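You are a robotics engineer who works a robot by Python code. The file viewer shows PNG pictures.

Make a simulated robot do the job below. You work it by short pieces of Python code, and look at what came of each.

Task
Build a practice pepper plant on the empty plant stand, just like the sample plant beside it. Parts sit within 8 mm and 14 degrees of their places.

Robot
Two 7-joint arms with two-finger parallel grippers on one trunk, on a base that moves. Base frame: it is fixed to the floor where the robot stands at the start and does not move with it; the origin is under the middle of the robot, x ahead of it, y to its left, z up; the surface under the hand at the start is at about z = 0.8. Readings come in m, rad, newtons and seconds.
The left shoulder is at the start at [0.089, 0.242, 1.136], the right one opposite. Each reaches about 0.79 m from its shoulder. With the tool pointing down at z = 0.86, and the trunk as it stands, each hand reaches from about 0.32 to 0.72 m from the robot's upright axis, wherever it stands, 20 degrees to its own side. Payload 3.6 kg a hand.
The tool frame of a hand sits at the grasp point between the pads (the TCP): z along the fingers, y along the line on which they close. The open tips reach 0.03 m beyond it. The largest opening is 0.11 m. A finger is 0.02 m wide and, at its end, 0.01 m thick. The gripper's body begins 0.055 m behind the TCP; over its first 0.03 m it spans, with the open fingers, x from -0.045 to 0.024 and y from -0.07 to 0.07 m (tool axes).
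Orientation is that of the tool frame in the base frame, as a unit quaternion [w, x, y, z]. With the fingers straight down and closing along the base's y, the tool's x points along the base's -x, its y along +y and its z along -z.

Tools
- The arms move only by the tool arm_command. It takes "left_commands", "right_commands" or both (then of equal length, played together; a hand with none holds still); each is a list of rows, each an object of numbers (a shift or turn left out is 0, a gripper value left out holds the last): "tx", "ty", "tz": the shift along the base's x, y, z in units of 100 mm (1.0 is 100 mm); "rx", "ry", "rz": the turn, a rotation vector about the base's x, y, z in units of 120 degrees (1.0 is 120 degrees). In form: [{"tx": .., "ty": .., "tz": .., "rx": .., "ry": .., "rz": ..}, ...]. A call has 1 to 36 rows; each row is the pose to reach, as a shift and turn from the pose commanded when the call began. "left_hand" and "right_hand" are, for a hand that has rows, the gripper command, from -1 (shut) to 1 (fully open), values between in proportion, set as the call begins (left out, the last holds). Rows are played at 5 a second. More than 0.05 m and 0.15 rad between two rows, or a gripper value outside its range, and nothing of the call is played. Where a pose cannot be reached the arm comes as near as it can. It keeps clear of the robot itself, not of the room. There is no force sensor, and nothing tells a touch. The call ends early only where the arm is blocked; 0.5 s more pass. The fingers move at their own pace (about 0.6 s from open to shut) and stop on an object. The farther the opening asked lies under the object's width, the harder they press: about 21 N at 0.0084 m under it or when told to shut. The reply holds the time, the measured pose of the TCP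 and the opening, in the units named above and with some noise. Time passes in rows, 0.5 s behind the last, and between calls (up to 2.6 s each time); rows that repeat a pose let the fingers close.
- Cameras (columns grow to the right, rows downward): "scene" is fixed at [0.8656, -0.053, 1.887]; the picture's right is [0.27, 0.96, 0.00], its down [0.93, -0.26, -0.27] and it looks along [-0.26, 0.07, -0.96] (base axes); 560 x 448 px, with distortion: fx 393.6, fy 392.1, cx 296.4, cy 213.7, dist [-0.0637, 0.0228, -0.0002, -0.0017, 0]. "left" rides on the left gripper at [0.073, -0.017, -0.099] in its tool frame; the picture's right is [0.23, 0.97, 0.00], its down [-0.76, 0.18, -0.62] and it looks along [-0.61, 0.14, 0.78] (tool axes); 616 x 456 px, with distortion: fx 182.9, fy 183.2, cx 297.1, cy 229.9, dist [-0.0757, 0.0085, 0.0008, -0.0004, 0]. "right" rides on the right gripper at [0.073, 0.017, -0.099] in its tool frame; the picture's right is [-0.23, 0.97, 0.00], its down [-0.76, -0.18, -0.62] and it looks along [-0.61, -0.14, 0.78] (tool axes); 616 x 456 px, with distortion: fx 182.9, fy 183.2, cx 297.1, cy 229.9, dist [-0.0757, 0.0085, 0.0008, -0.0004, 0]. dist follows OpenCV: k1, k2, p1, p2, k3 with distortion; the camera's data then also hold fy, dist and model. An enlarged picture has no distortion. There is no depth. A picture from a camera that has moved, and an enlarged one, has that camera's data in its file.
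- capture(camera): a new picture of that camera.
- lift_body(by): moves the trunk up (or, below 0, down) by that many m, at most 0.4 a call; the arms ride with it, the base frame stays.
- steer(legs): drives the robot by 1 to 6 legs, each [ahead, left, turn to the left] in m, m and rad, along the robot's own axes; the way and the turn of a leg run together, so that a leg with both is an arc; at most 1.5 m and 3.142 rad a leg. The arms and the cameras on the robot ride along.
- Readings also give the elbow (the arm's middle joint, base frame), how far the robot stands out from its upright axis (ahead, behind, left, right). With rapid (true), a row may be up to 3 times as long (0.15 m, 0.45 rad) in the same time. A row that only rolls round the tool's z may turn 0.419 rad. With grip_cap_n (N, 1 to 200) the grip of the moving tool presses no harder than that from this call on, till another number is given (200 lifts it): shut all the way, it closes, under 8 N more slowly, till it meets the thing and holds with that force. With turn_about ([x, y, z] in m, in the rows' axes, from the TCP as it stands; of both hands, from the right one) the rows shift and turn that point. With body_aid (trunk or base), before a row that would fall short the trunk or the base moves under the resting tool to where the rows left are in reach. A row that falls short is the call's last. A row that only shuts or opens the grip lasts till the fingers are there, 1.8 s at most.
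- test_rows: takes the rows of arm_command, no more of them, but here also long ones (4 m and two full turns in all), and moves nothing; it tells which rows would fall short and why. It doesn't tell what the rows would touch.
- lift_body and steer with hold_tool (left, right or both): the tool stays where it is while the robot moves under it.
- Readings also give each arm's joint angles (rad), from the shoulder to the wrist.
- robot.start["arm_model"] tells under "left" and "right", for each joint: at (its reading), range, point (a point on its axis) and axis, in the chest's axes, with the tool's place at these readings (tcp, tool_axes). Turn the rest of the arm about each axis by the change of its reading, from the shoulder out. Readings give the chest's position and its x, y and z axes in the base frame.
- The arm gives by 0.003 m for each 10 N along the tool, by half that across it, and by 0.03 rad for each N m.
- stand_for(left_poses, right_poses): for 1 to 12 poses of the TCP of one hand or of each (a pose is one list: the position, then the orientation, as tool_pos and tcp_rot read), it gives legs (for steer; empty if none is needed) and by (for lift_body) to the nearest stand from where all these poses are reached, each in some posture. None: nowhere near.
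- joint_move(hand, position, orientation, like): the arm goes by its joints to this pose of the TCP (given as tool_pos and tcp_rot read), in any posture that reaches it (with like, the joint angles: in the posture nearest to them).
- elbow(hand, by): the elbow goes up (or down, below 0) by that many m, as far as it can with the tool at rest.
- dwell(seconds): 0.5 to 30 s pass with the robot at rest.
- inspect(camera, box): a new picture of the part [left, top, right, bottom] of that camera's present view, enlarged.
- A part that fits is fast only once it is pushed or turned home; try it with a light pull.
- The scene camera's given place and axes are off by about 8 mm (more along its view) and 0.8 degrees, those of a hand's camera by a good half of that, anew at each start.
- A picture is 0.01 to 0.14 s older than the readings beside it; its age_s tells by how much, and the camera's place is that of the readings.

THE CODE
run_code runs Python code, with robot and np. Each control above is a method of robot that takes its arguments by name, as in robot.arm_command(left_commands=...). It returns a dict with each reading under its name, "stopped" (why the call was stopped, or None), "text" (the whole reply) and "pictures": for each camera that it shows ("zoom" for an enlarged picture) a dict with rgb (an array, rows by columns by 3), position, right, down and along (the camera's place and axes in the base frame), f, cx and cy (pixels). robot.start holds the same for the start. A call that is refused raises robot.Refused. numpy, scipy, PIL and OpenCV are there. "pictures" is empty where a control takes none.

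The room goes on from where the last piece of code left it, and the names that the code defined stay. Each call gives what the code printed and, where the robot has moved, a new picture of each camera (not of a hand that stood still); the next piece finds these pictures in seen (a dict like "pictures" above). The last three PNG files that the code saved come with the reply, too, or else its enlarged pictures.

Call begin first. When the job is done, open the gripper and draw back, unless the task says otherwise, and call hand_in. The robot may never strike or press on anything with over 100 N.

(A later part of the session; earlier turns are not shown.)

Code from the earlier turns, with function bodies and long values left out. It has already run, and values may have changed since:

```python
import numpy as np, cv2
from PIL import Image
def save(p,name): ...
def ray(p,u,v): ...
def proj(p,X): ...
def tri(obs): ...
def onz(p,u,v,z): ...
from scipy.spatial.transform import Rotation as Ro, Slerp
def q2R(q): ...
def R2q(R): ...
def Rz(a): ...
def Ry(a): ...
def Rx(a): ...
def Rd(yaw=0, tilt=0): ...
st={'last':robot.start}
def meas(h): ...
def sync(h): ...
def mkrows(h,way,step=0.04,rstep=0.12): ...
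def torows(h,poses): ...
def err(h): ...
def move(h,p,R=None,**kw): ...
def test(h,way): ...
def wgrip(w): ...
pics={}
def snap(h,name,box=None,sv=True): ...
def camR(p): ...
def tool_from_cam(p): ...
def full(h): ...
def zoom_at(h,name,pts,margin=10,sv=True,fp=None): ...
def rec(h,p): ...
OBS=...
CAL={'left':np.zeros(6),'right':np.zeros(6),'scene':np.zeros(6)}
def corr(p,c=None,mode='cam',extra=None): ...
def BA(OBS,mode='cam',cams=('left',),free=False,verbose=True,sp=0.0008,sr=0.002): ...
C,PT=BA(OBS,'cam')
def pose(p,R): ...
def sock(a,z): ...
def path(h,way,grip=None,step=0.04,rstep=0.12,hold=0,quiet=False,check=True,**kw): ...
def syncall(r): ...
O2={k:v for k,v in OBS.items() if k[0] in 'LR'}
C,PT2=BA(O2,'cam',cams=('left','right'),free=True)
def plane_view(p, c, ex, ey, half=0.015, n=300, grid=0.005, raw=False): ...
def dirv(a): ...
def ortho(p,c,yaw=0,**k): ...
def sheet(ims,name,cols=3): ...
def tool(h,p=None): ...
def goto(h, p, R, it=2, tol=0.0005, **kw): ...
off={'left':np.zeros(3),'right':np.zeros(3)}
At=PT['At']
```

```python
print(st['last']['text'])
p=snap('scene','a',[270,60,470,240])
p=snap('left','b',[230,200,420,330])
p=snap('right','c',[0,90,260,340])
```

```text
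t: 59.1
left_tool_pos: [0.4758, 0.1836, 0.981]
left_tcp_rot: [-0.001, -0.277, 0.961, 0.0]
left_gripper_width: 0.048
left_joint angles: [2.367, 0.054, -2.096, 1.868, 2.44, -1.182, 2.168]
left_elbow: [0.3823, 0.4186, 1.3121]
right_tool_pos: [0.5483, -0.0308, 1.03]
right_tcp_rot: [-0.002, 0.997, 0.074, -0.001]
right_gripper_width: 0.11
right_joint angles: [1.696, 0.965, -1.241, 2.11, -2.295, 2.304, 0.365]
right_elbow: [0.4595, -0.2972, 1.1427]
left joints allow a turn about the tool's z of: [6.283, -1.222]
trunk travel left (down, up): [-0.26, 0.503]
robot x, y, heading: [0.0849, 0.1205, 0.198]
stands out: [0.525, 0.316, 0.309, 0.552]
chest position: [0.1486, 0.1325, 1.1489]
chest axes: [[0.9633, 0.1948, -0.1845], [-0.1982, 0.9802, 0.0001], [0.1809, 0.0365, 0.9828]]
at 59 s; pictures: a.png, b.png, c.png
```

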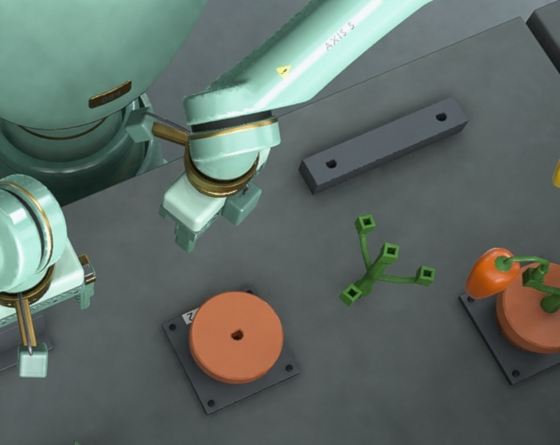

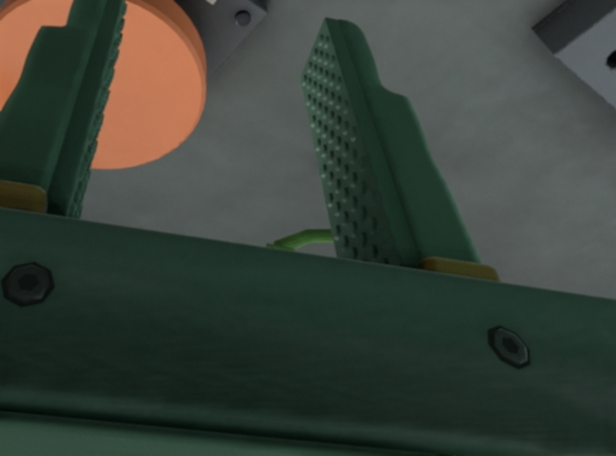

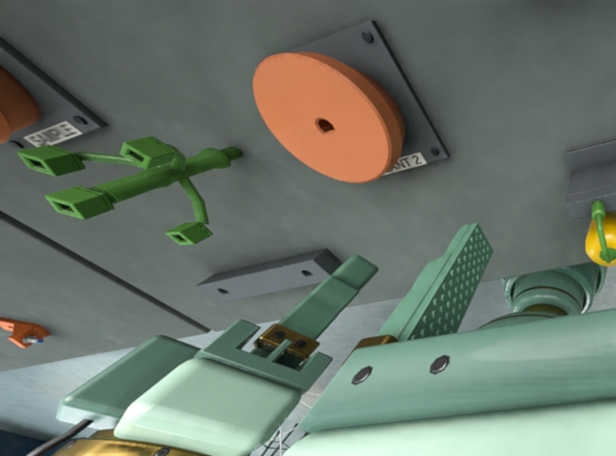

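```python
move('left',[0.4744,0.183,1.12],Rd(32.3))
p=snap('scene','a',[100,60,380,284])
p=snap('scene','b',[280,60,560,284])
p=snap('scene','c',[100,200,400,440])
```

```text
left pos [0.4741, 0.1813, 1.1191] err [-0.3 -1.7 -0.9] [-0.03  0.11 -0.14] w 0.048 q [2.517, 0.147, -1.864, 1.724, 2.793, -1.618, 2.222]
at 61 s; pictures: scene, left, a.png, b.png, c.png
```

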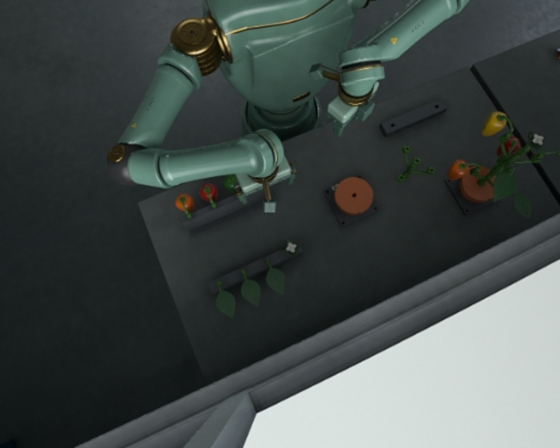

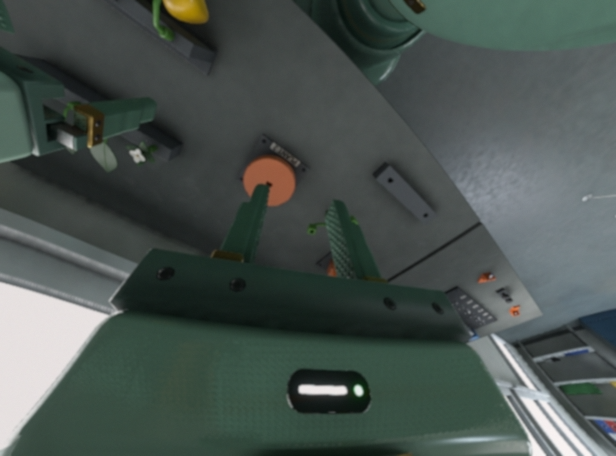

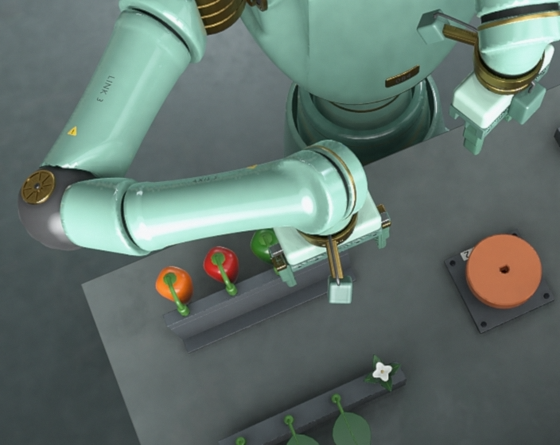

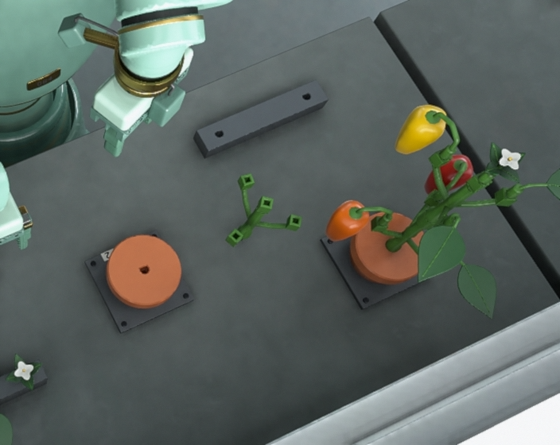

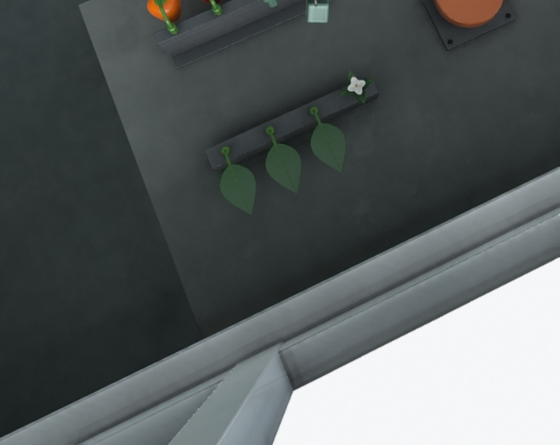

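```python
import os
print(sorted(os.listdir('.')))
p=snap('left','a',[290,0,616,240])
p=snap('right','b',[190,200,400,290])
```

```text
['.link', '.mark', '.new', '.shown', 'B0.png', 'L1.png', 'L2.png', 'L3.png', 'L4.png', 'L5.png', 'L6.png', 'R0.png', 'R1.png', 'R1b.png', 'R2.png', 'R3.png', 'R4.png', 'SC1.png', 'V1.png', 'V2.png', 'V2b.png', 'V3.png', 'V4.png', 'a.png', 'b.png', 'c.png', 'now.json', 'pics', 'printed.txt']
at 61 s; pictures: a.png, b.png
```

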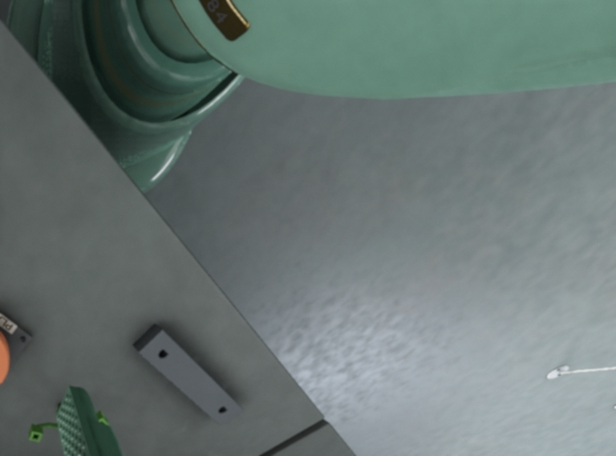

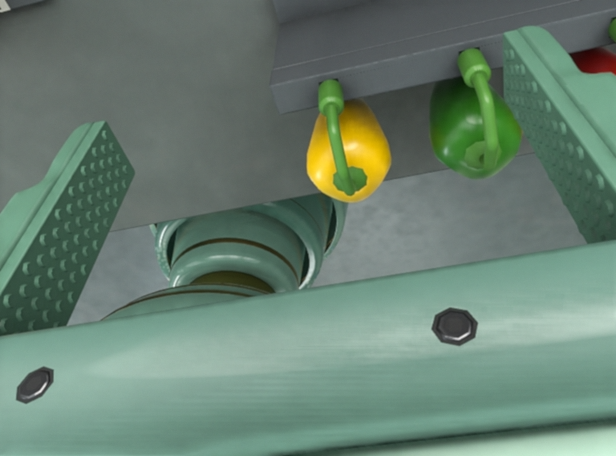

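```python
fs=sorted(f for f in os.listdir('pics') if f.endswith('.png')); print(fs[-32:])
```

```text
['093_left.png', '094_zoom.png', '097_left.png', '098_zoom.png', '101_left.png', '102_zoom.png', '103_left.png', '103_right.png', '103_scene.png', '104_left.png', '105_zoom.png', '114_left.png', '117_left.png', '120_left.png', '121_left.png', '122_zoom.png', '123_right.png', '124_zoom.png', '125_left.png', '125_right.png', '125_scene.png', '126_zoom.png', '127_zoom.png', '128_zoom.png', '131_zoom.png', '132_zoom.png', '133_zoom.png', '134_left.png', '134_right.png', '134_scene.png', '135_zoom.png', '136_zoom.png']
at 61 s; pictures: none, as the robot has not moved
```

```python
ims=[np.array(Image.open('pics/'+f).convert('RGB')) for f in('104_left.png','114_left.png','117_left.png','120_left.png')]
sheet(ims,'a.png',cols=2)
```

```text
at 61 s; pictures: a.png
```

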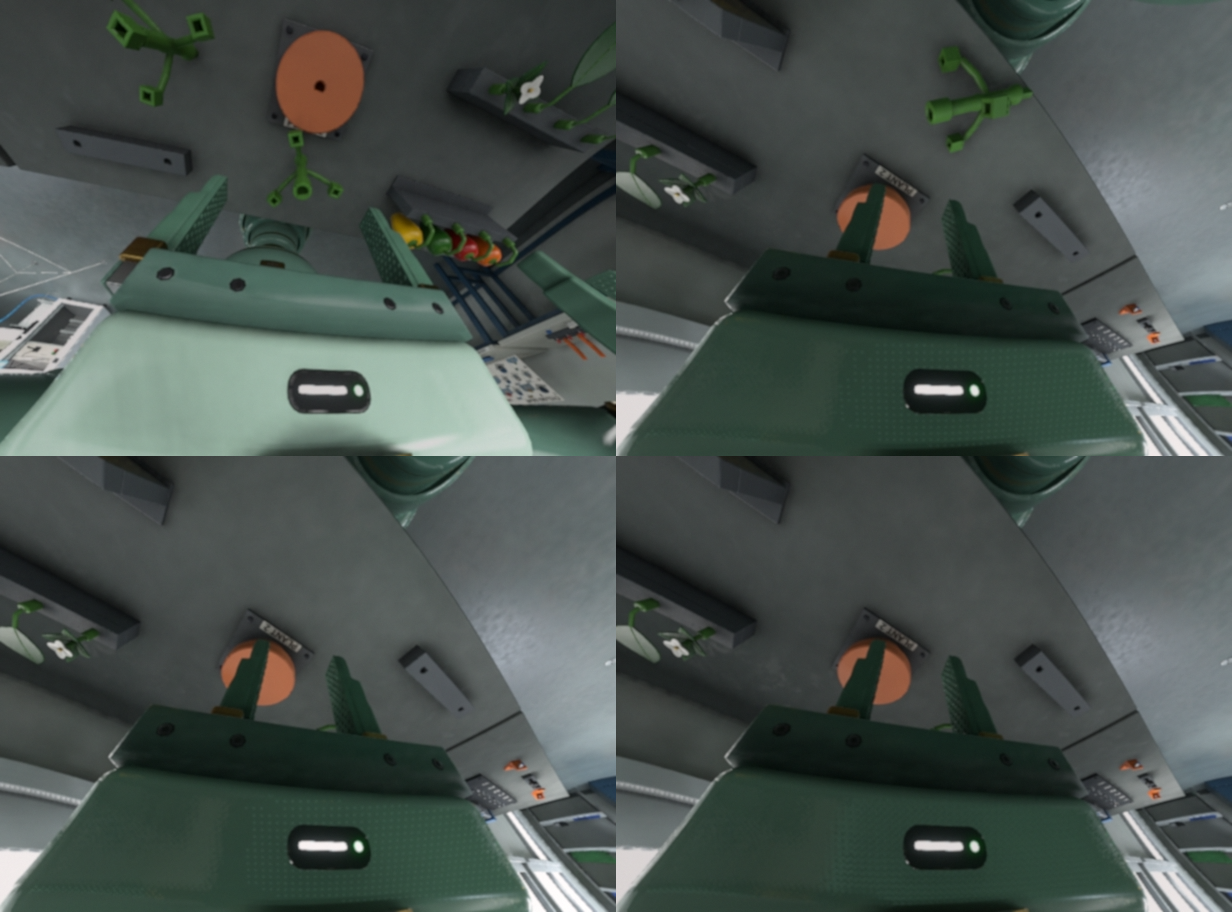

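```python
im=np.array(Image.open('pics/114_left.png').convert('RGB'))[30:170,290:440]
Image.fromarray(cv2.resize(im,None,fx=4,fy=4,interpolation=cv2.INTER_CUBIC)).save('a.png')
for P,R in [([0.27,0.50,1.15],Rd(-60,0)),([0.25,0.52,1.10],Rd(-70,10)),([0.22,0.58,1.05],Rd(-60,10))]:
    test('left',[([0.40,0.36,1.2],Rd(-10)),(P,R)])
```

```text
left hand would fall short: row 3, 4, 5, 6, 7, 8, 9 (row 3: joint 5 at its end (1 is at the shoulder); short by 0.043 m and 0.157 rad; another posture of the arm reaches the last pose; with body_aid the robot looks for a place from which the rows are in reach)
left hand would fall short: row 3, 4, 5, 6, 7, 8, 9, 10 (row 3: joint 5 at its end (1 is at the shoulder); short by 0.043 m and 0.157 rad; another posture of the arm reaches the last pose; with body_aid the robot looks for a place from which the rows are in reach)
left hand would fall short: row 3, 4, 5, 6, 7, 8, 9, 10 (row 3: joint 5 at its end (1 is at the shoulder); short by 0.043 m and 0.157 rad; another posture of the arm reaches the last pose; with body_aid the robot looks for a place from which the rows are in reach)
at 61 s; pictures: scene, a.png
```

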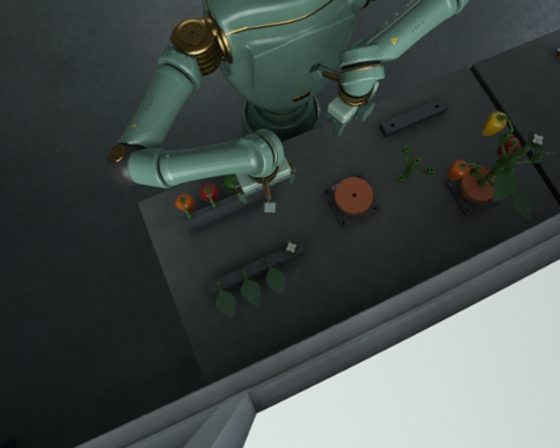

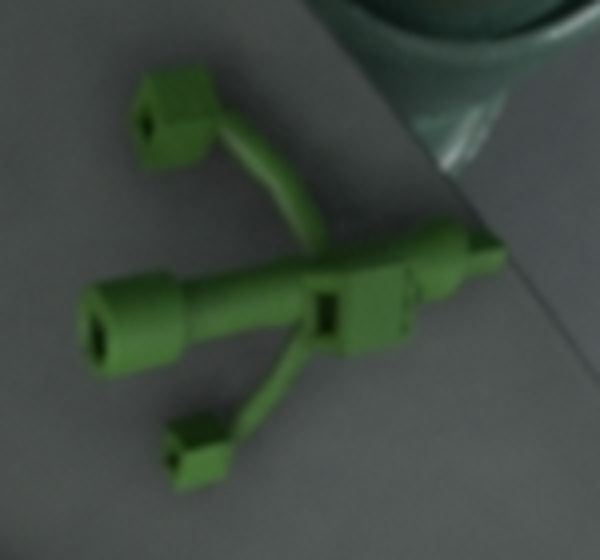

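```python
AM=robot.start['arm_model']
def chest():
    r=st['last']; return np.array(r['chest position'],float),np.array(r['chest axes'],float).T
def fkc(h,q,allp=False):
    m=AM[h]; R=np.eye(3); t=np.zeros(3); P=[];A=[]
    for i in range(7):
        a=np.array(m['axis'][i]); a=a/np.linalg.norm(a); c=np.array(m['point'][i])
        P.append(R@c+t); A.append(R@a)
        th=q[i]-m['at'][i]; K=np.array([[0,-a[2],a[1]],[a[2],0,-a[0]],[-a[1],a[0],0]])
        Ri=np.eye(3)+np.sin(th)*K+(1-np.cos(th))*K@K
        t=t+R@(c-Ri@c); R=R@Ri
    p=R@np.array(m['tcp'])+t; Rt=R@np.array(m['tool_axes']).T
    return (p,Rt,np.array(P),np.array(A)) if allp else (p,Rt)
def fk(h,q,ch=None):
    c,Rc=ch or chest(); p,R=fkc(h,q); return c+Rc@p,Rc@R
for h in('left','right'):
    p,R=fk(h,st['last'][h+'_joint angles']); print(p,meas(h)[0],np.degrees(Ro.from_matrix(R@meas(h)[1].T).as_rotvec()))
def ik(h,p,R,q0,ch=None,w=0.003,it=60):
    c,Rc=ch or chest(); pt=Rc.T@(np.array(p)-c); Rt=Rc.T@R; rg=np.array(AM[h]['range']); q=np.clip(np.array(q0,float),rg[:,0]+.03,rg[:,1]-.03); mid=rg.mean(1); hr=(rg[:,1]-rg[:,0])/2
    for k in range(it):
        pp,RR,P,A=fkc(h,q,True); e=np.r_[pt-pp,0.2*Ro.from_matrix(Rt@RR.T).as_rotvec()]
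        J=np.r_[np.cross(A,pp-P).T,0.2*A.T]
        Ji=J.T@np.linalg.inv(J@J.T+1e-4*np.eye(6)); g=-((q-mid)/hr)**5*(0.3 if k<it-12 else 0)
        dq=Ji@e+(np.eye(7)-Ji@J)@g; dq*=min(1,0.4/max(1e-9,np.abs(dq).max()))
        q=np.clip(q+dq,rg[:,0]+.03,rg[:,1]-.03)
    pp,RR,P,A=fkc(h,q,True); e=np.r_[pt-pp,0.2*Ro.from_matrix(Rt@RR.T).as_rotvec()]
    return q,np.linalg.norm(e),np.min(np.minimum(q-rg[:,0],rg[:,1]-q)),c+Rc@P[3]
def iks(h,p,R,ch=None,n=24,show=True):
    rg=np.array(AM[h]['range']); rng=np.random.default_rng(0); out=[]
    for k in range(n):
        q0=st['last'][h+'_joint angles'] if k==0 else rng.uniform(rg[:,0],rg[:,1])
        s=ik(h,p,R,q0,ch)
        if s[1]<0.001 and all(np.abs(s[0]-o[0]).max()>0.6 for o in out): out.append(s)
    if show:
        for s in out: print('  q',s[0].round(2),'margin',round(s[2],2),'elbow',s[3].round(2))
    return out
print(st['last']['left_joint angles'])
iks('left',[0.27,0.55,1.08],Rd(-70,10)); print(); iks('right',[0.33,-0.28,1.08],Rd(70,10));
for P,R in [([0.27,0.55,1.08],Rd(-70,10)),([0.27,0.55,1.08],Rd(-90,10))]:
    test('left',[([0.47,0.25,1.10],Rd(-40)),([0.40,0.36,1.08],Rd(-60)),(P,R)])
```

```text
[0.4734622  0.18170762 1.11827042] [0.4741 0.1813 1.1191] [0.02901928 0.05170051 0.0300893 ]
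[ 0.54744143 -0.03103803  1.02846159] [ 0.5483 -0.0309  1.03  ] [ 0.03368354 -0.12576323 -0.00367824]
[2.517, 0.147, -1.864, 1.724, 2.793, -1.618, 2.222]
  q [ 1.02  2.13 -0.56  2.38  2.75 -1.73 -0.47] margin 0.11 elbow [-0.03  0.62  1.26]
  q [-0.69  1.35  1.5   2.38 -2.11  2.56  1.43] margin 0.14 elbow [0.03 0.67 1.12]
  q [ 1.03  2.12 -0.56  2.38 -1.46  1.74  1.61] margin 0.14 elbow [-0.03  0.62  1.26]

  q [ 1.62  2.45 -0.99  2.43 -1.69  2.1   1.49] margin 0.09 elbow [ 0.04 -0.36  1.19]
  q [ 2.29 -0.    1.24  2.43 -1.63 -1.86 -2.88] margin 0.09 elbow [ 0.48 -0.07  1.31]
  q [ 1.48  2.52 -0.97  2.43  2.83 -1.93 -0.39] margin 0.04 elbow [ 0.03 -0.34  1.22]
  q [ 2.22  0.02  1.21  2.43  0.31  1.95 -1.01] margin 0.09 elbow [ 0.49 -0.08  1.29]
left hand would fall short: row 13, 14 (row 13: joint 5 at its end (1 is at the shoulder); short by 0.015 m and 0.017 rad; another posture of the arm reaches the last pose; with body_aid the robot looks for a place from which the rows are in reach)
left hand would fall short: row 13, 14 (row 13: joint 1, 5 at its end (1 is at the shoulder); short by 0.015 m and 0.035 rad; another posture of the arm reaches the last pose; with body_aid the robot looks for a place from which the rows are in reach)
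at 61 s; pictures: scene
```

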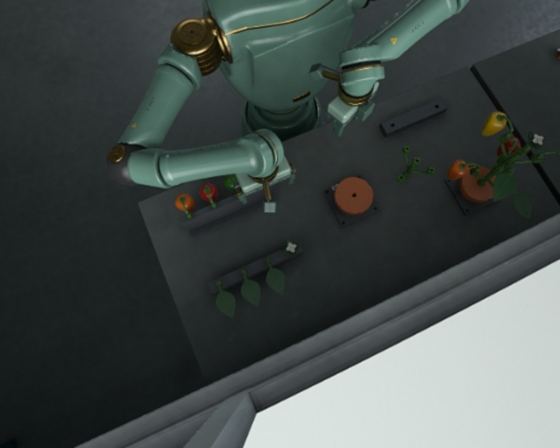

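```python
path('left',[([0.47,0.25,1.10],Rd(-40)),([0.40,0.36,1.08],Rd(-60)),([0.30,0.50,1.08],Rd(-60,5))])
p=snap('left','a',[100,0,400,220])
```

```text
Traceback (most recent call last):
  File "code30", line 2, in <module>
    path('left',[([0.47,0.25,1.10],Rd(-40)),([0.40,0.36,1.08],Rd(-60)),([0.30,0.50,1.08],Rd(-60,5))])
    ~~~~^^^^^^^^^^^^^^^^^^^^^^^^^^^^^^^^^^^^^^^^^^^^^^^^^^^^^^^^^^^^^^^^^^^^^^^^^^^^^^^^^^^^^^^^^^^^^
  File "code17", line 9, in path
    if 'every row is in reach' not in t: raise RuntimeError(t)
                                         ^^^^^^^^^^^^^^^^^^^^^
RuntimeError: left hand would fall short: row 20 (row 20: joint 1, 5 at its end (1 is at the shoulder); short by 0.008 m and 0.0 rad; another posture of the arm reaches the last pose; with body_aid the robot looks for a place from which the rows are in reach)
at 61 s; pictures: scene
```

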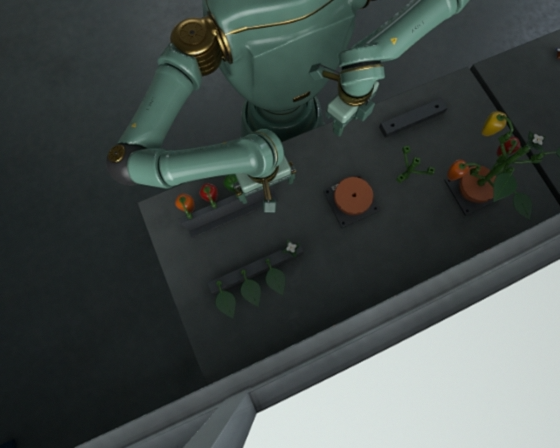

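```python
def ok(h,way,step=0.06,rstep=0.2):
    poses=mkrows(h,way,step,rstep)
    t=robot.test_rows(**{h+'_commands':torows(h,poses[:36])})['text']; return 'every row is in reach' in t
for P,R in [([0.28,0.50,1.05],Rd(-40,-10)),([0.30,0.48,1.05],Rd(-40,0)),([0.33,0.47,1.06],Rd(-30,0)),([0.35,0.45,1.06],Rd(-20,0))]:
    w=[([0.47,0.25,1.10],Rd(-20)),([0.40,0.36,1.08],Rd(-40)),(P,R)]
    if ok('left',w):
        print(P); path('left',w); break
p=snap('left','a',[100,0,400,220])
```

```text
[0.33, 0.47, 1.06]
left pos [0.3291, 0.4675, 1.0593] err [-0.9 -2.5 -0.7] [-0.06 -0.22 -0.13] w 0.048 q [2.29, 1.351, -1.672, 2.477, 2.721, -2.15, 1.175]
at 65 s; pictures: scene, left, a.png
```

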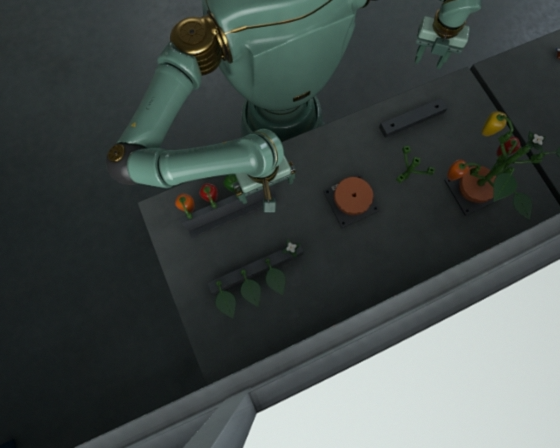

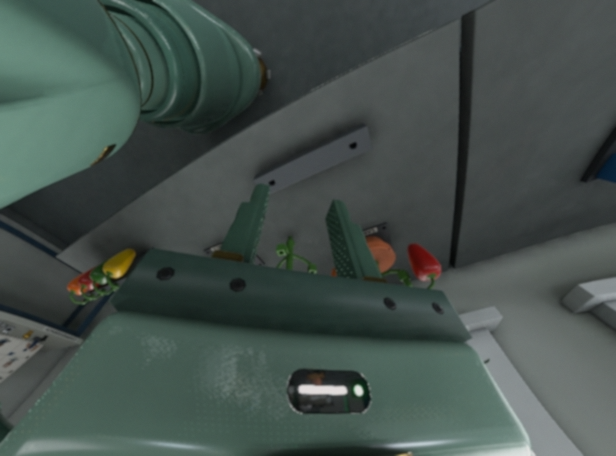

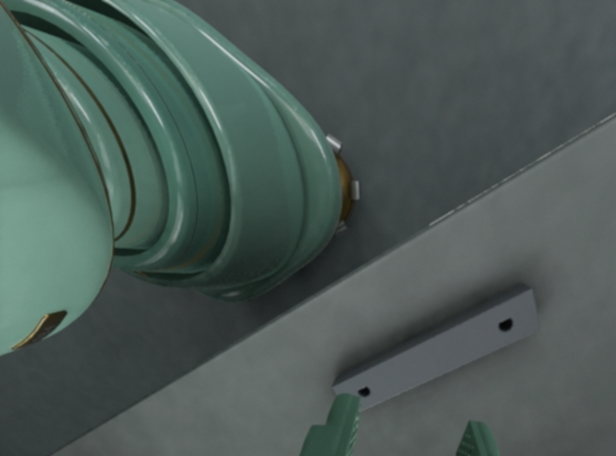

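```python
move('right',[0.55,-0.03,1.12],Rd(-171.5))
move('left',[0.40,0.40,1.12],Rd(-10))
r=robot.steer(legs=[[-0.45,0,0]]); syncall(r); print(r['text'])
```

```text
right pos [0.5482, -0.0302, 1.1202] err [-1.8 -0.2  0.2] [ 0.22  0.13 -0.01] w 0.11 q [1.972, 0.913, -1.276, 1.984, -2.231, 2.503, 0.218]
left pos [0.3993, 0.4026, 1.1186] err [-0.7  2.6 -1.4] [ 0.34 -0.03  0.24] w 0.048 q [2.398, 0.941, -1.7, 2.201, 2.793, -2.056, 1.583]
t: 69.8
left_tool_pos: [-0.0505, 0.3103, 1.1171]
left_tcp_rot: [0.001, 0.088, 0.996, 0.002]
left_gripper_width: 0.048
left_joint angles: [2.396, 0.942, -1.698, 2.204, 2.791, -2.054, 1.581]
left_elbow: [-0.2143, 0.547, 1.2656]
right_tool_pos: [0.097, -0.1216, 1.1184]
right_tcp_rot: [-0.002, 0.997, 0.071, -0.001]
right_gripper_width: 0.11
right_joint angles: [1.97, 0.913, -1.276, 1.984, -2.231, 2.503, 0.218]
right_elbow: [0.009, -0.3741, 1.1997]
trunk travel left (down, up): [-0.262, 0.502]
robot x, y, heading: [-0.368, 0.0298, 0.201]
stands out: [0.526, 0.302, 0.542, 0.542]
chest position: [-0.3007, 0.0431, 1.1477]
chest axes: [[0.9638, 0.1918, -0.1852], [-0.1952, 0.9808, 0.0], [0.1817, 0.0361, 0.9827]]
at 70 s; pictures: scene, right, left
```

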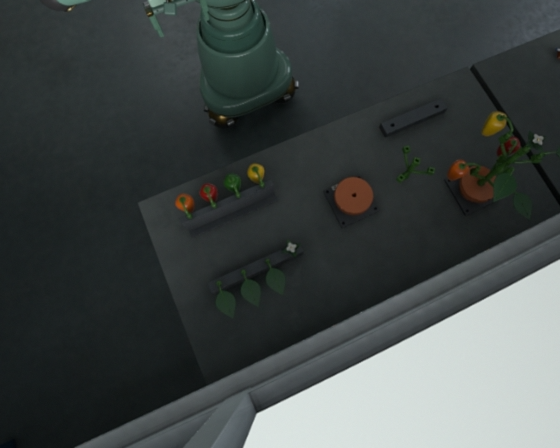

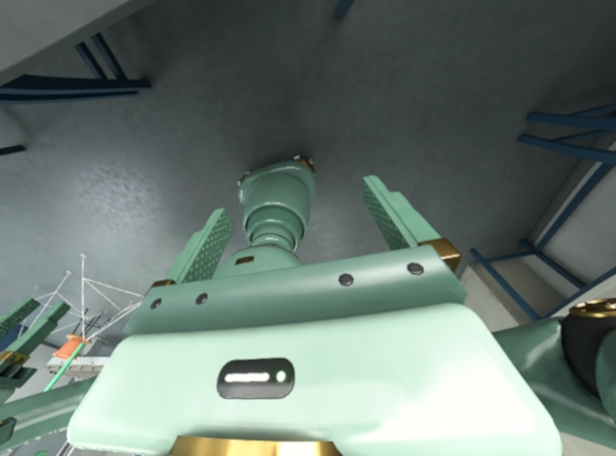

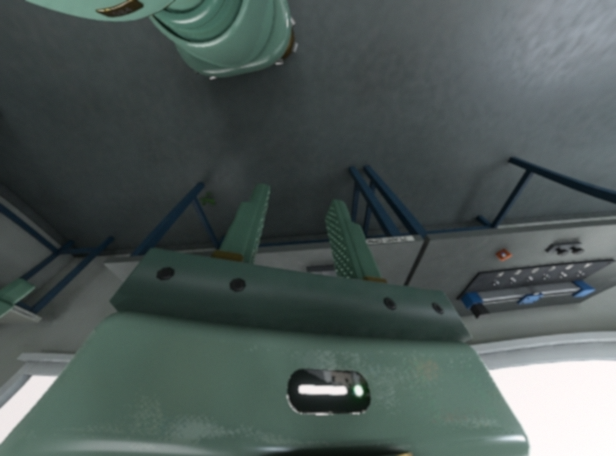

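```python
p=snap('left','F0',[170,165,260,235])
f=corr(full('left'))
print(onz(f,209,199,0.03),'leg',onz(f,202,184,0),'leg2',onz(f,352,168,0),'back',onz(f,218,238,0.15))
p=snap('left','b',[100,150,440,290])
```

```text
[ 0.5757 -0.3123  0.03  ] leg [ 0.4702 -0.351   0.    ] leg2 [0.2973 0.7053 0.    ] back [ 0.8549 -0.2626  0.15  ]
at 70 s; pictures: F0.png, b.png
```

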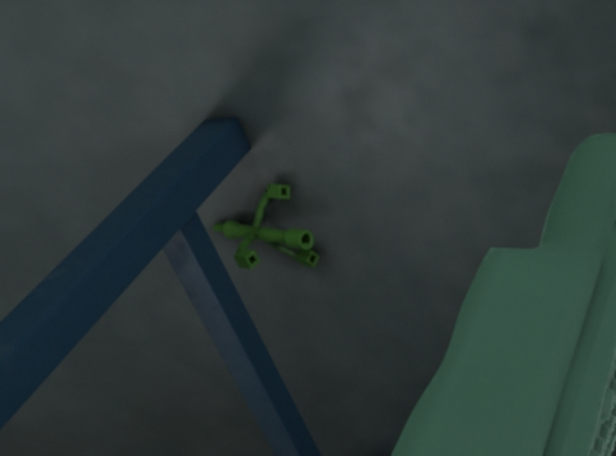

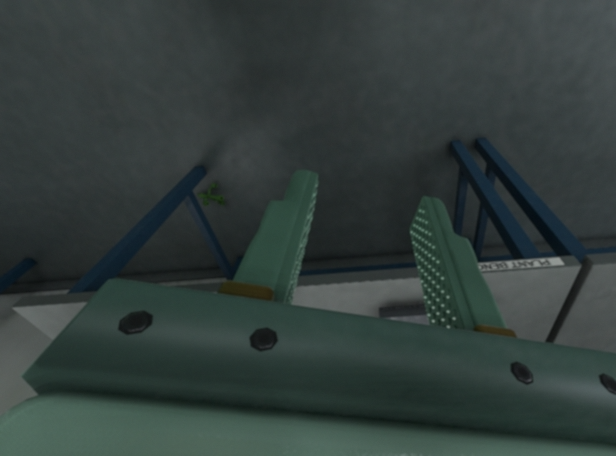

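```python
for z in(0.03,0.08,0.15,0.25,0.35):
    for h in('right',):
        for R in(Rd(0,0),Rd(0,35)):
            try:
                r=robot.stand_for(**{h+'_poses':[pose([0.576,-0.312,z],R)]}); print(z,h,r['text'].replace('\n',' | '))
            except robot.Refused as e: print(z,e)
```

```text
0.03 right legs: None | by: None
0.03 right legs: None | by: None
0.08 right legs: None | by: None
0.08 right legs: None | by: None
0.15 right legs: None | by: None
0.15 right legs: None | by: None
0.25 right legs: [[0.375, -0.375, 0.0], [0.0, 0.0, 0.524]] | by: -0.2
0.25 right legs: [[0.375, -0.3, 0.0], [0.0, 0.0, 0.262]] | by: -0.2
0.35 right legs: [[0.375, -0.225, 0.0], [0.0, 0.0, 0.262]] | by: -0.2
0.35 right legs: [[0.375, -0.225, 0.0]] | by: -0.2
at 70 s; pictures: scene
```

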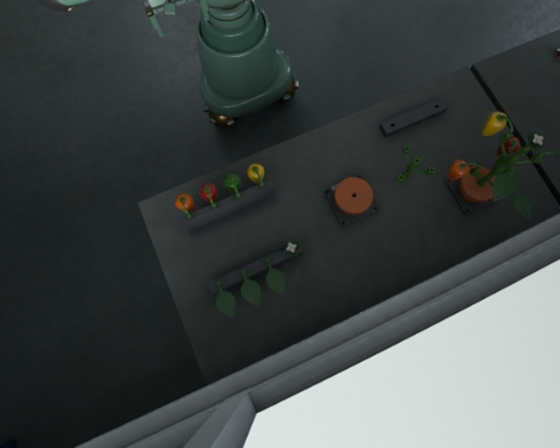

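```python
r=robot.lift_body(by=-0.15); syncall(r); print(r['text'])
r=robot.lift_body(by=-0.2); syncall(r); print(r['text'])
```

```text
t: 72.1
left_tool_pos: [-0.0506, 0.3101, 0.9691]
left_tcp_rot: [0.002, 0.088, 0.996, 0.002]
left_gripper_width: 0.048
left_joint angles: [2.962, 0.97, -1.97, 2.396, 2.857, -1.838, 1.496]
left_elbow: [-0.2044, 0.5531, 1.1538]
right_tool_pos: [0.0986, -0.1218, 0.9698]
right_tcp_rot: [-0.001, 0.997, 0.072, 0.0]
right_gripper_width: 0.11
right_joint angles: [2.218, 1.005, -1.253, 2.204, -2.053, 2.452, 0.407]
right_elbow: [0.0521, -0.3871, 1.0509]
trunk travel left (down, up): [-0.112, 0.652]
robot x, y, heading: [-0.3677, 0.0299, 0.201]
stands out: [0.526, 0.302, 0.554, 0.558]
chest position: [-0.2405, 0.0545, 0.9976]
chest axes: [[0.914, 0.1819, -0.3628], [-0.1951, 0.9808, 0.0001], [0.3558, 0.0707, 0.9319]]
t: 74.0
left_tool_pos: [-0.0077, 0.3183, 0.8199]
left_tcp_rot: [-0.075, 0.09, 0.993, -0.02]
left_gripper_width: 0.048
left_joint angles: [2.953, 0.976, -1.953, 2.409, 2.854, -1.843, 1.511]
left_elbow: [-0.1288, 0.5677, 1.0191]
right_tool_pos: [0.0968, -0.1216, 0.8576]
right_tcp_rot: [-0.001, 0.997, 0.073, 0.001]
right_gripper_width: 0.11
right_joint angles: [2.332, 1.047, -1.082, 2.375, -1.965, 2.505, 0.531]
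right_elbow: [0.0965, -0.3876, 0.9287]
right hand out of reach, approached as far as the arm can: row 1
trunk travel left (down, up): [0.0, 0.763]
robot x, y, heading: [-0.3677, 0.0299, 0.201]
stands out: [0.525, 0.302, 0.554, 0.568]
chest position: [-0.185, 0.0671, 0.8887]
chest axes: [[0.8411, 0.1673, -0.5144], [-0.1951, 0.9808, 0.0], [0.5045, 0.1004, 0.8576]]
the left hand was carried 0.044 m aside
at 74 s; pictures: scene, right, left
```

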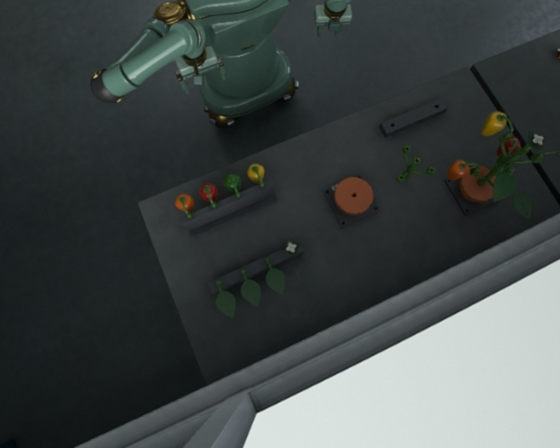

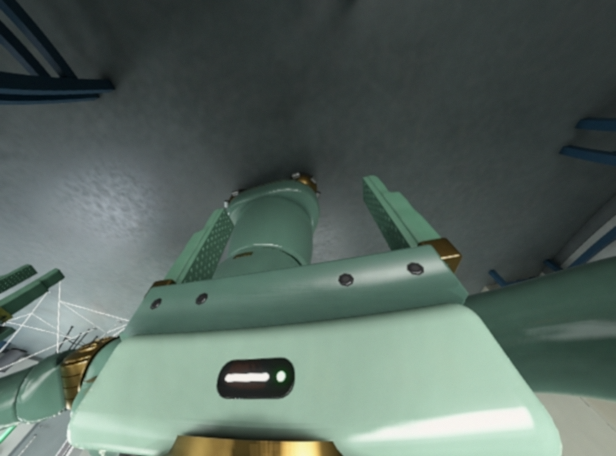

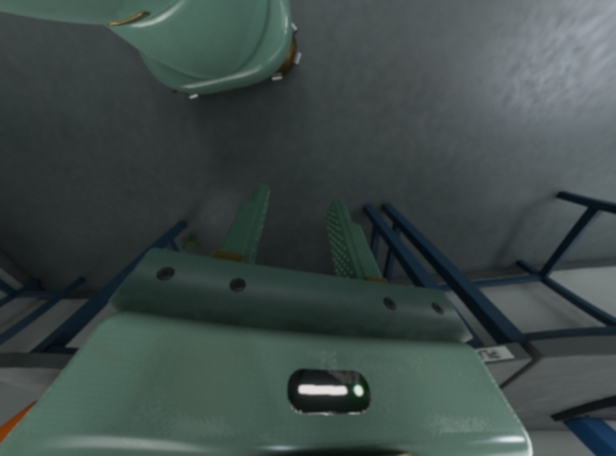

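```python
from scipy.optimize import minimize
c0,Rc0=chest()
for h in('right','left'):
    rg=np.array(AM[h]['range'])
    sh=c0+Rc0@np.array(AM[h]['point'][1]); print(h,'shoulder',sh.round(3))
    rng=np.random.default_rng(1); res=[]
    for k in range(12):
        f=lambda q:(lambda p,R:(p+0.03*R[:,2])[2])(*fk(h,q))
        s=minimize(f,rng.uniform(rg[:,0],rg[:,1]),bounds=[(a+.02,b-.02) for a,b in rg],method='L-BFGS-B')
        p,R=fk(h,s.x); res.append((round(s.fun,4),s.x.round(2),(p-sh).round(3),R[:,2].round(2)))
    for x in sorted(res,key=lambda x:x[0])[:4]: print(x)
p=snap('left','a',[165,222,225,266])
```

```text
right shoulder [-0.122 -0.167  0.879]
(np.float64(0.0561), array([ 0.62,  0.05, -2.55,  0.19,  0.03, -0.12,  1.96]), array([ 0.   , -0.   , -0.793]), array([ 0., -0., -1.]))
(np.float64(0.0561), array([ 0.55,  0.09, -1.66,  0.19,  0.03, -0.12,  1.73]), array([ 0.   , -0.   , -0.793]), array([ 0., -0., -1.]))
(np.float64(0.0561), array([ 0.55,  0.09, -1.65,  0.19,  0.03, -0.12,  1.5 ]), array([-0.   , -0.   , -0.793]), array([ 0., -0., -1.]))
(np.float64(0.0561), array([ 0.62, -0.05,  2.53,  0.19,  2.84,  0.11, -1.34]), array([ 0.001, -0.   , -0.793]), array([-0.02,  0.01, -1.  ]))
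left shoulder [-0.216  0.307  0.879]
(np.float64(0.0561), array([ 0.62,  0.05, -2.55,  0.19,  0.03, -0.12,  1.97]), array([-0.   , -0.   , -0.793]), array([ 0.,  0., -1.]))
(np.float64(0.0561), array([ 0.55,  0.09, -1.66,  0.19,  0.03, -0.12,  1.73]), array([-0.   , -0.   , -0.793]), array([ 0.,  0., -1.]))
(np.float64(0.0561), array([ 0.55,  0.09, -1.65,  0.19,  0.03, -0.12,  1.5 ]), array([-0.   , -0.   , -0.793]), array([ 0.,  0., -1.]))
(np.float64(0.0561), array([ 0.62, -0.05,  2.53,  0.19,  2.84,  0.11, -1.34]), array([ 0.   ,  0.   , -0.793]), array([-0.01, -0.02, -1.  ]))
at 74 s; pictures: a.png
```

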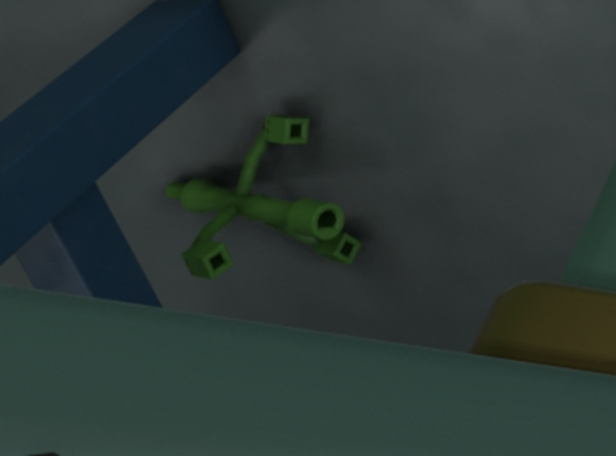

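```python
fa=corr(pics['F0']); fb=corr(pics['a']); pics['F1']=pics['a']
for n,u1,u2 in[('top',(307,240),(325,221)),('peg',(214,229),(168,190)),('up',(252,259),(217,261)),('s1',(284,191),(296,130)),('s2',(314,259),(347,249)),('legfoot',(251,147),(241,51)),('bar',(197,213),(96,182))]:
    print(n,tri([(fa,*u1),(fb,*u2)]))
sh=c0+Rc0@np.array(AM['right']['point'][1])
for z in(0.16,0.13,0.11,0.10):
    P=[sh[0]+0.06,sh[1]-0.04,z]
    R=Rd(-90,5)
    rows=torows('right',[(np.array([0.12,-0.25,0.55]),Rd(-120)),(np.array([0.02,-0.25,0.3]),Rd(-90)),(np.array(P),R)])
    print(z,robot.test_rows(right_commands=rows)['text'])
```

```text
top (array([ 0.5802, -0.2752,  0.0479]), [np.float64(0.6), np.float64(0.6)])
peg (array([ 0.6087, -0.4163, -0.0151]), [np.float64(1.0), np.float64(1.0)])
up (array([ 0.5927, -0.3296,  0.0767]), [np.float64(0.4), np.float64(0.4)])
s1 (array([ 0.5439, -0.3094,  0.0011]), [np.float64(0.3), np.float64(0.3)])
s2 (array([ 0.6307, -0.2924,  0.0082]), [np.float64(0.5), np.float64(0.5)])
legfoot (array([ 0.499 , -0.3431, -0.0175]), [np.float64(0.5), np.float64(0.5)])
bar (array([ 0.5071, -0.3479,  0.1237]), [np.float64(1.1), np.float64(1.1)])
0.16 right hand would fall short: row 1, 2, 3 (row 1: joint 4 at its end (1 is at the shoulder); short by 0.24 m and 0.628 rad; another posture of the arm reaches the last pose; with body_aid the robot looks for a place from which the rows are in reach)
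0.13 right hand would fall short: row 1, 2, 3 (row 1: joint 4 at its end (1 is at the shoulder); short by 0.24 m and 0.628 rad; another posture of the arm reaches the last pose; with body_aid the robot looks for a place from which the rows are in reach)
0.11 right hand would fall short: row 1, 2, 3 (row 1: joint 4 at its end (1 is at the shoulder); short by 0.24 m and 0.628 rad; another posture of the arm reaches the last pose; with body_aid the robot looks for a place from which the rows are in reach)
0.1 right hand would fall short: row 1, 2, 3 (row 1: joint 4 at its end (1 is at the shoulder); short by 0.24 m and 0.628 rad; another posture of the arm reaches the last pose; with body_aid the robot looks for a place from which the rows are in reach)
at 74 s; pictures: scene
```

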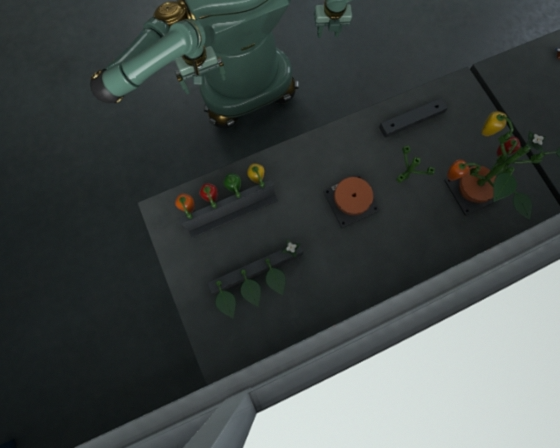

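```python
r=robot.lift_body(by=0.26); syncall(r); print(r['text'])
def chest_at(x,y,hd,low=False):
    if low: cl,pit=np.array([0.1864,0,0.8887]),30.96
    else: cl,pit=np.array([0.066,0,1.1477]),10.67
    return np.array([x,y,0])+Rz(hd)@cl, Rz(hd)@Ry(pit)
chW=chest_at(0.085,0.12,11.5)
for P,R in[([0.5525,0.376,0.96],Rd(0)),([0.5525,0.376,0.96],Rd(-90)),([0.579,0.204,1.1],Rd(9)),([0.39,0.39,0.96],Rd(9))]:
    print(P); iks('left',P,R,chW)
```

```text
t: 77.7
left_tool_pos: [-0.008, 0.3177, 1.0778]
left_tcp_rot: [-0.074, 0.089, 0.993, -0.021]
left_gripper_width: 0.048
left_joint angles: [2.433, 0.824, -1.981, 2.0, 2.763, -1.908, 1.297]
left_elbow: [-0.1848, 0.5281, 1.2757]
right_tool_pos: [0.0974, -0.1205, 1.1174]
right_tcp_rot: [-0.001, 0.997, 0.073, -0.001]
right_gripper_width: 0.11
right_joint angles: [2.108, 0.929, -1.435, 1.984, -2.075, 2.353, 0.298]
right_elbow: [0.0029, -0.3784, 1.2152]
trunk travel left (down, up): [-0.26, 0.503]
robot x, y, heading: [-0.3675, 0.0299, 0.201]
stands out: [0.526, 0.302, 0.524, 0.541]
chest position: [-0.3005, 0.042, 1.1441]
chest axes: [[0.9632, 0.1916, -0.1885], [-0.1951, 0.9808, -0.0001], [0.1848, 0.0368, 0.9821]]
[0.5525, 0.376, 0.96]
  q [ 1.8   0.63 -1.62  1.74  2.21 -1.88  1.5 ] margin 0.66 elbow [0.35 0.58 1.16]
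  q [ 2.04  0.59 -1.94  1.74 -1.84  1.59 -2.73] margin 0.27 elbow [0.35 0.57 1.21]
[0.5525, 0.376, 0.96]
  q [ 1.79  0.63 -1.59  1.74  2.2  -1.9  -0.06] margin 0.66 elbow [0.35 0.58 1.15]
  q [ 1.91  0.62 -1.76  1.74 -2.    1.75  1.93] margin 0.78 elbow [0.35 0.58 1.18]
[0.579, 0.204, 1.1]
  q [ 2.09  0.1  -1.57  1.32  2.59 -2.08  1.9 ] margin 0.27 elbow [0.41 0.43 1.25]
  q [ 2.23  0.09 -1.77  1.32 -1.67  1.88 -2.61] margin 0.39 elbow [0.4  0.43 1.28]
[0.39, 0.39, 0.96]
  q [ 1.92  0.97 -1.73  2.41  2.18 -1.8   1.94] margin 0.11 elbow [0.27 0.65 1.17]
  q [ 2.    0.96 -1.82  2.41 -2.04  1.73 -2.29] margin 0.1 elbow [0.26 0.65 1.19]
  q [-0.67  2.35  0.78  2.41  2.11 -1.26  1.68] margin 0.11 elbow [0.26 0.61 1.28]
at 78 s; pictures: scene, right, left
```

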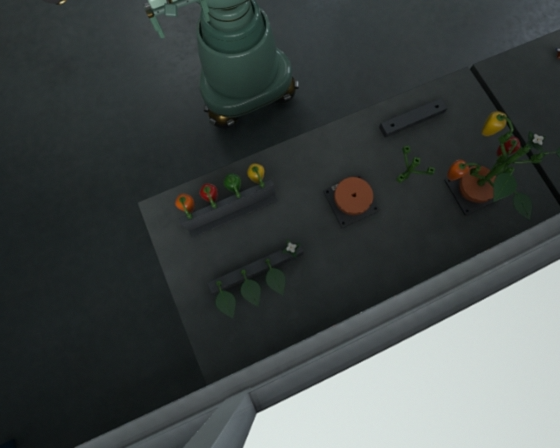

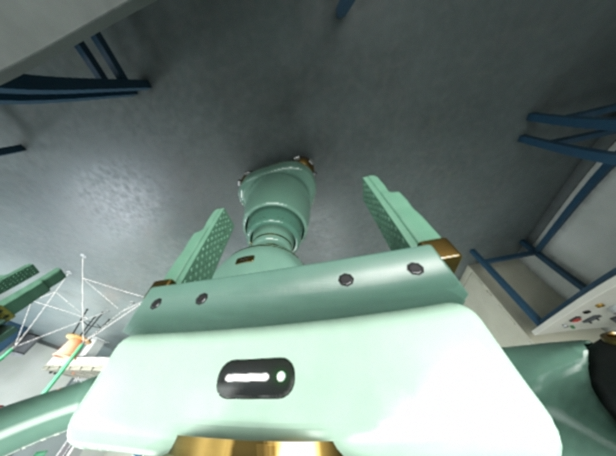

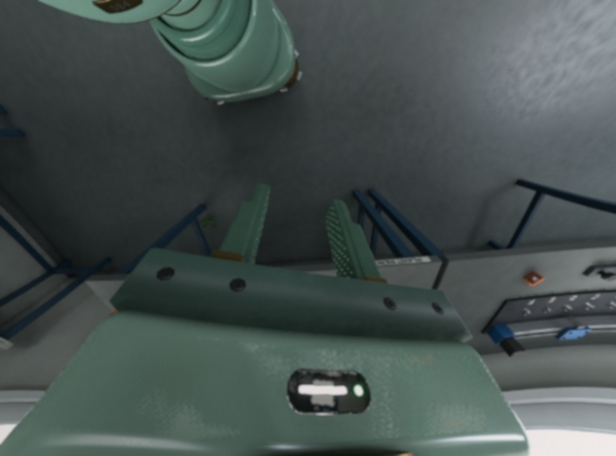

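```python
r=robot.elbow(hand='left',by=-0.06); syncall(r)
move('left',[0.0,0.28,1.10],Rd(0))
r=robot.steer(legs=[[0.455,0,0]]); syncall(r); print(r['robot x, y, heading'])
Bc=np.array([0.5525,0.376,0.8])
BROI=[Bc+[0,0,0.14],Bc]+[Bc+dirv(a)*0.06+[0,0,0.11] for a in(60,180,300)]
p=zoom_at('left','LB0',BROI,margin=10)
move('right',[0.57,0.12,1.04],Rd(-171.5))
p=zoom_at('right','RB0',BROI,margin=10)
p=zoom_at('right','RB1',[Bc+[0,0,0.01]],margin=25)
```

```text
left pos [0.0031, 0.2804, 1.1013] err [3.1 0.4 1.3] [-0.11  0.34 -0.11] w 0.048 q [2.189, 0.78, -1.592, 2.046, 2.686, -2.075, 1.791]
[0.0716, 0.1152, 0.193]
right pos [0.5709, 0.1199, 1.0386] err [ 0.9 -0.1 -1.4] [ 0.01 -0.11 -0.01] w 0.11 q [1.869, 0.459, -1.456, 1.712, -2.18, 2.129, 0.578]
at 88 s; pictures: scene, right, left, LB0.png, RB0.png, RB1.png
```

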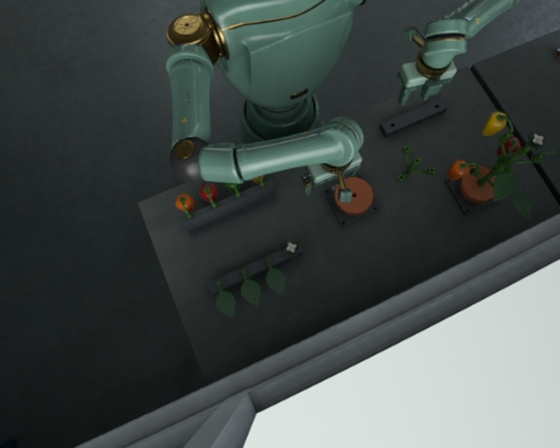

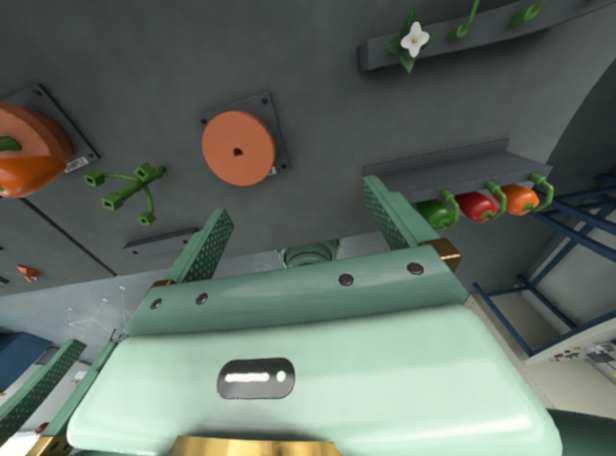

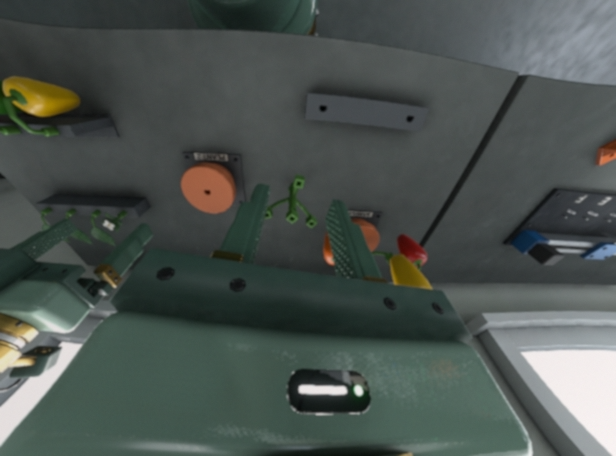

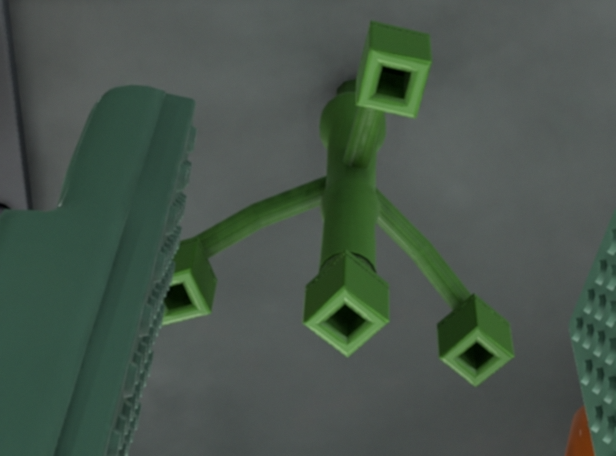

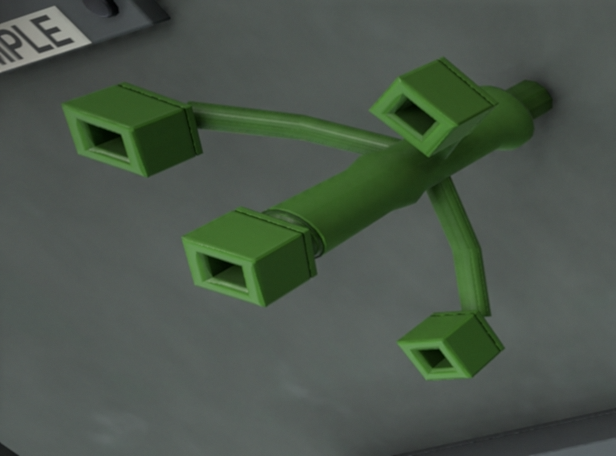

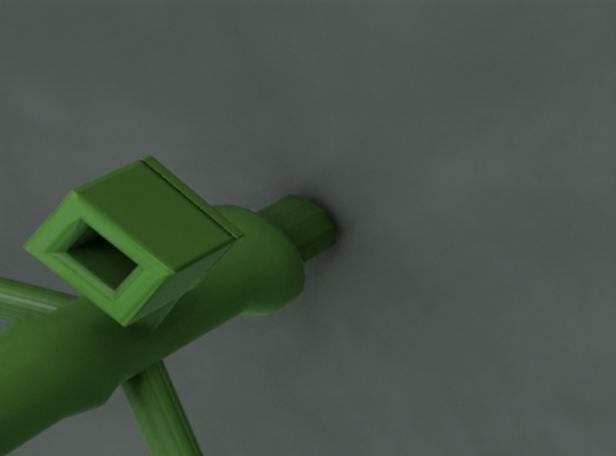

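```python
move('left',[0.53,0.36,1.07],Rd(45),grip=wgrip(0.06),step=0.02)
p=zoom_at('left','LB1',BROI,margin=8)
L=corr(pics['LB0']); Rr=corr(pics['RB0'])
for n,a,b in[('Bt',(346,322),(223,272)),('B2',(392,83),(432,358)),('B3',(476,357),(104,142)),('B1',(178,297),(412,116))]:
    X,e=tri([(L,*a),(Rr,*b)]); PT[n]=X; print(n,X,e,proj(corr(p),X).round())
print(onz(corr(pics['RB1']),313,222,0.8))
```

```text
left pos [0.5292, 0.3599, 1.0696] err [-0.8 -0.1 -0.4] [ 0.3  -0.12  0.03] w 0.0596 q [2.196, 0.602, -1.794, 1.745, 2.527, -1.881, 2.292]
Bt [0.5533 0.3793 0.9387] [np.float64(0.7), np.float64(0.7)] [326. 244.]
B2 [0.5018 0.3796 0.9057] [np.float64(1.2), np.float64(1.2)] [521.  71.]
B3 [0.5793 0.4236 0.9061] [np.float64(0.8), np.float64(0.8)] [337. 372.]
B1 [0.5787 0.3348 0.9052] [np.float64(0.7), np.float64(0.7)] [129.  80.]
[0.5521 0.382  0.8   ]
at 90 s; pictures: scene, left, LB1.png
```

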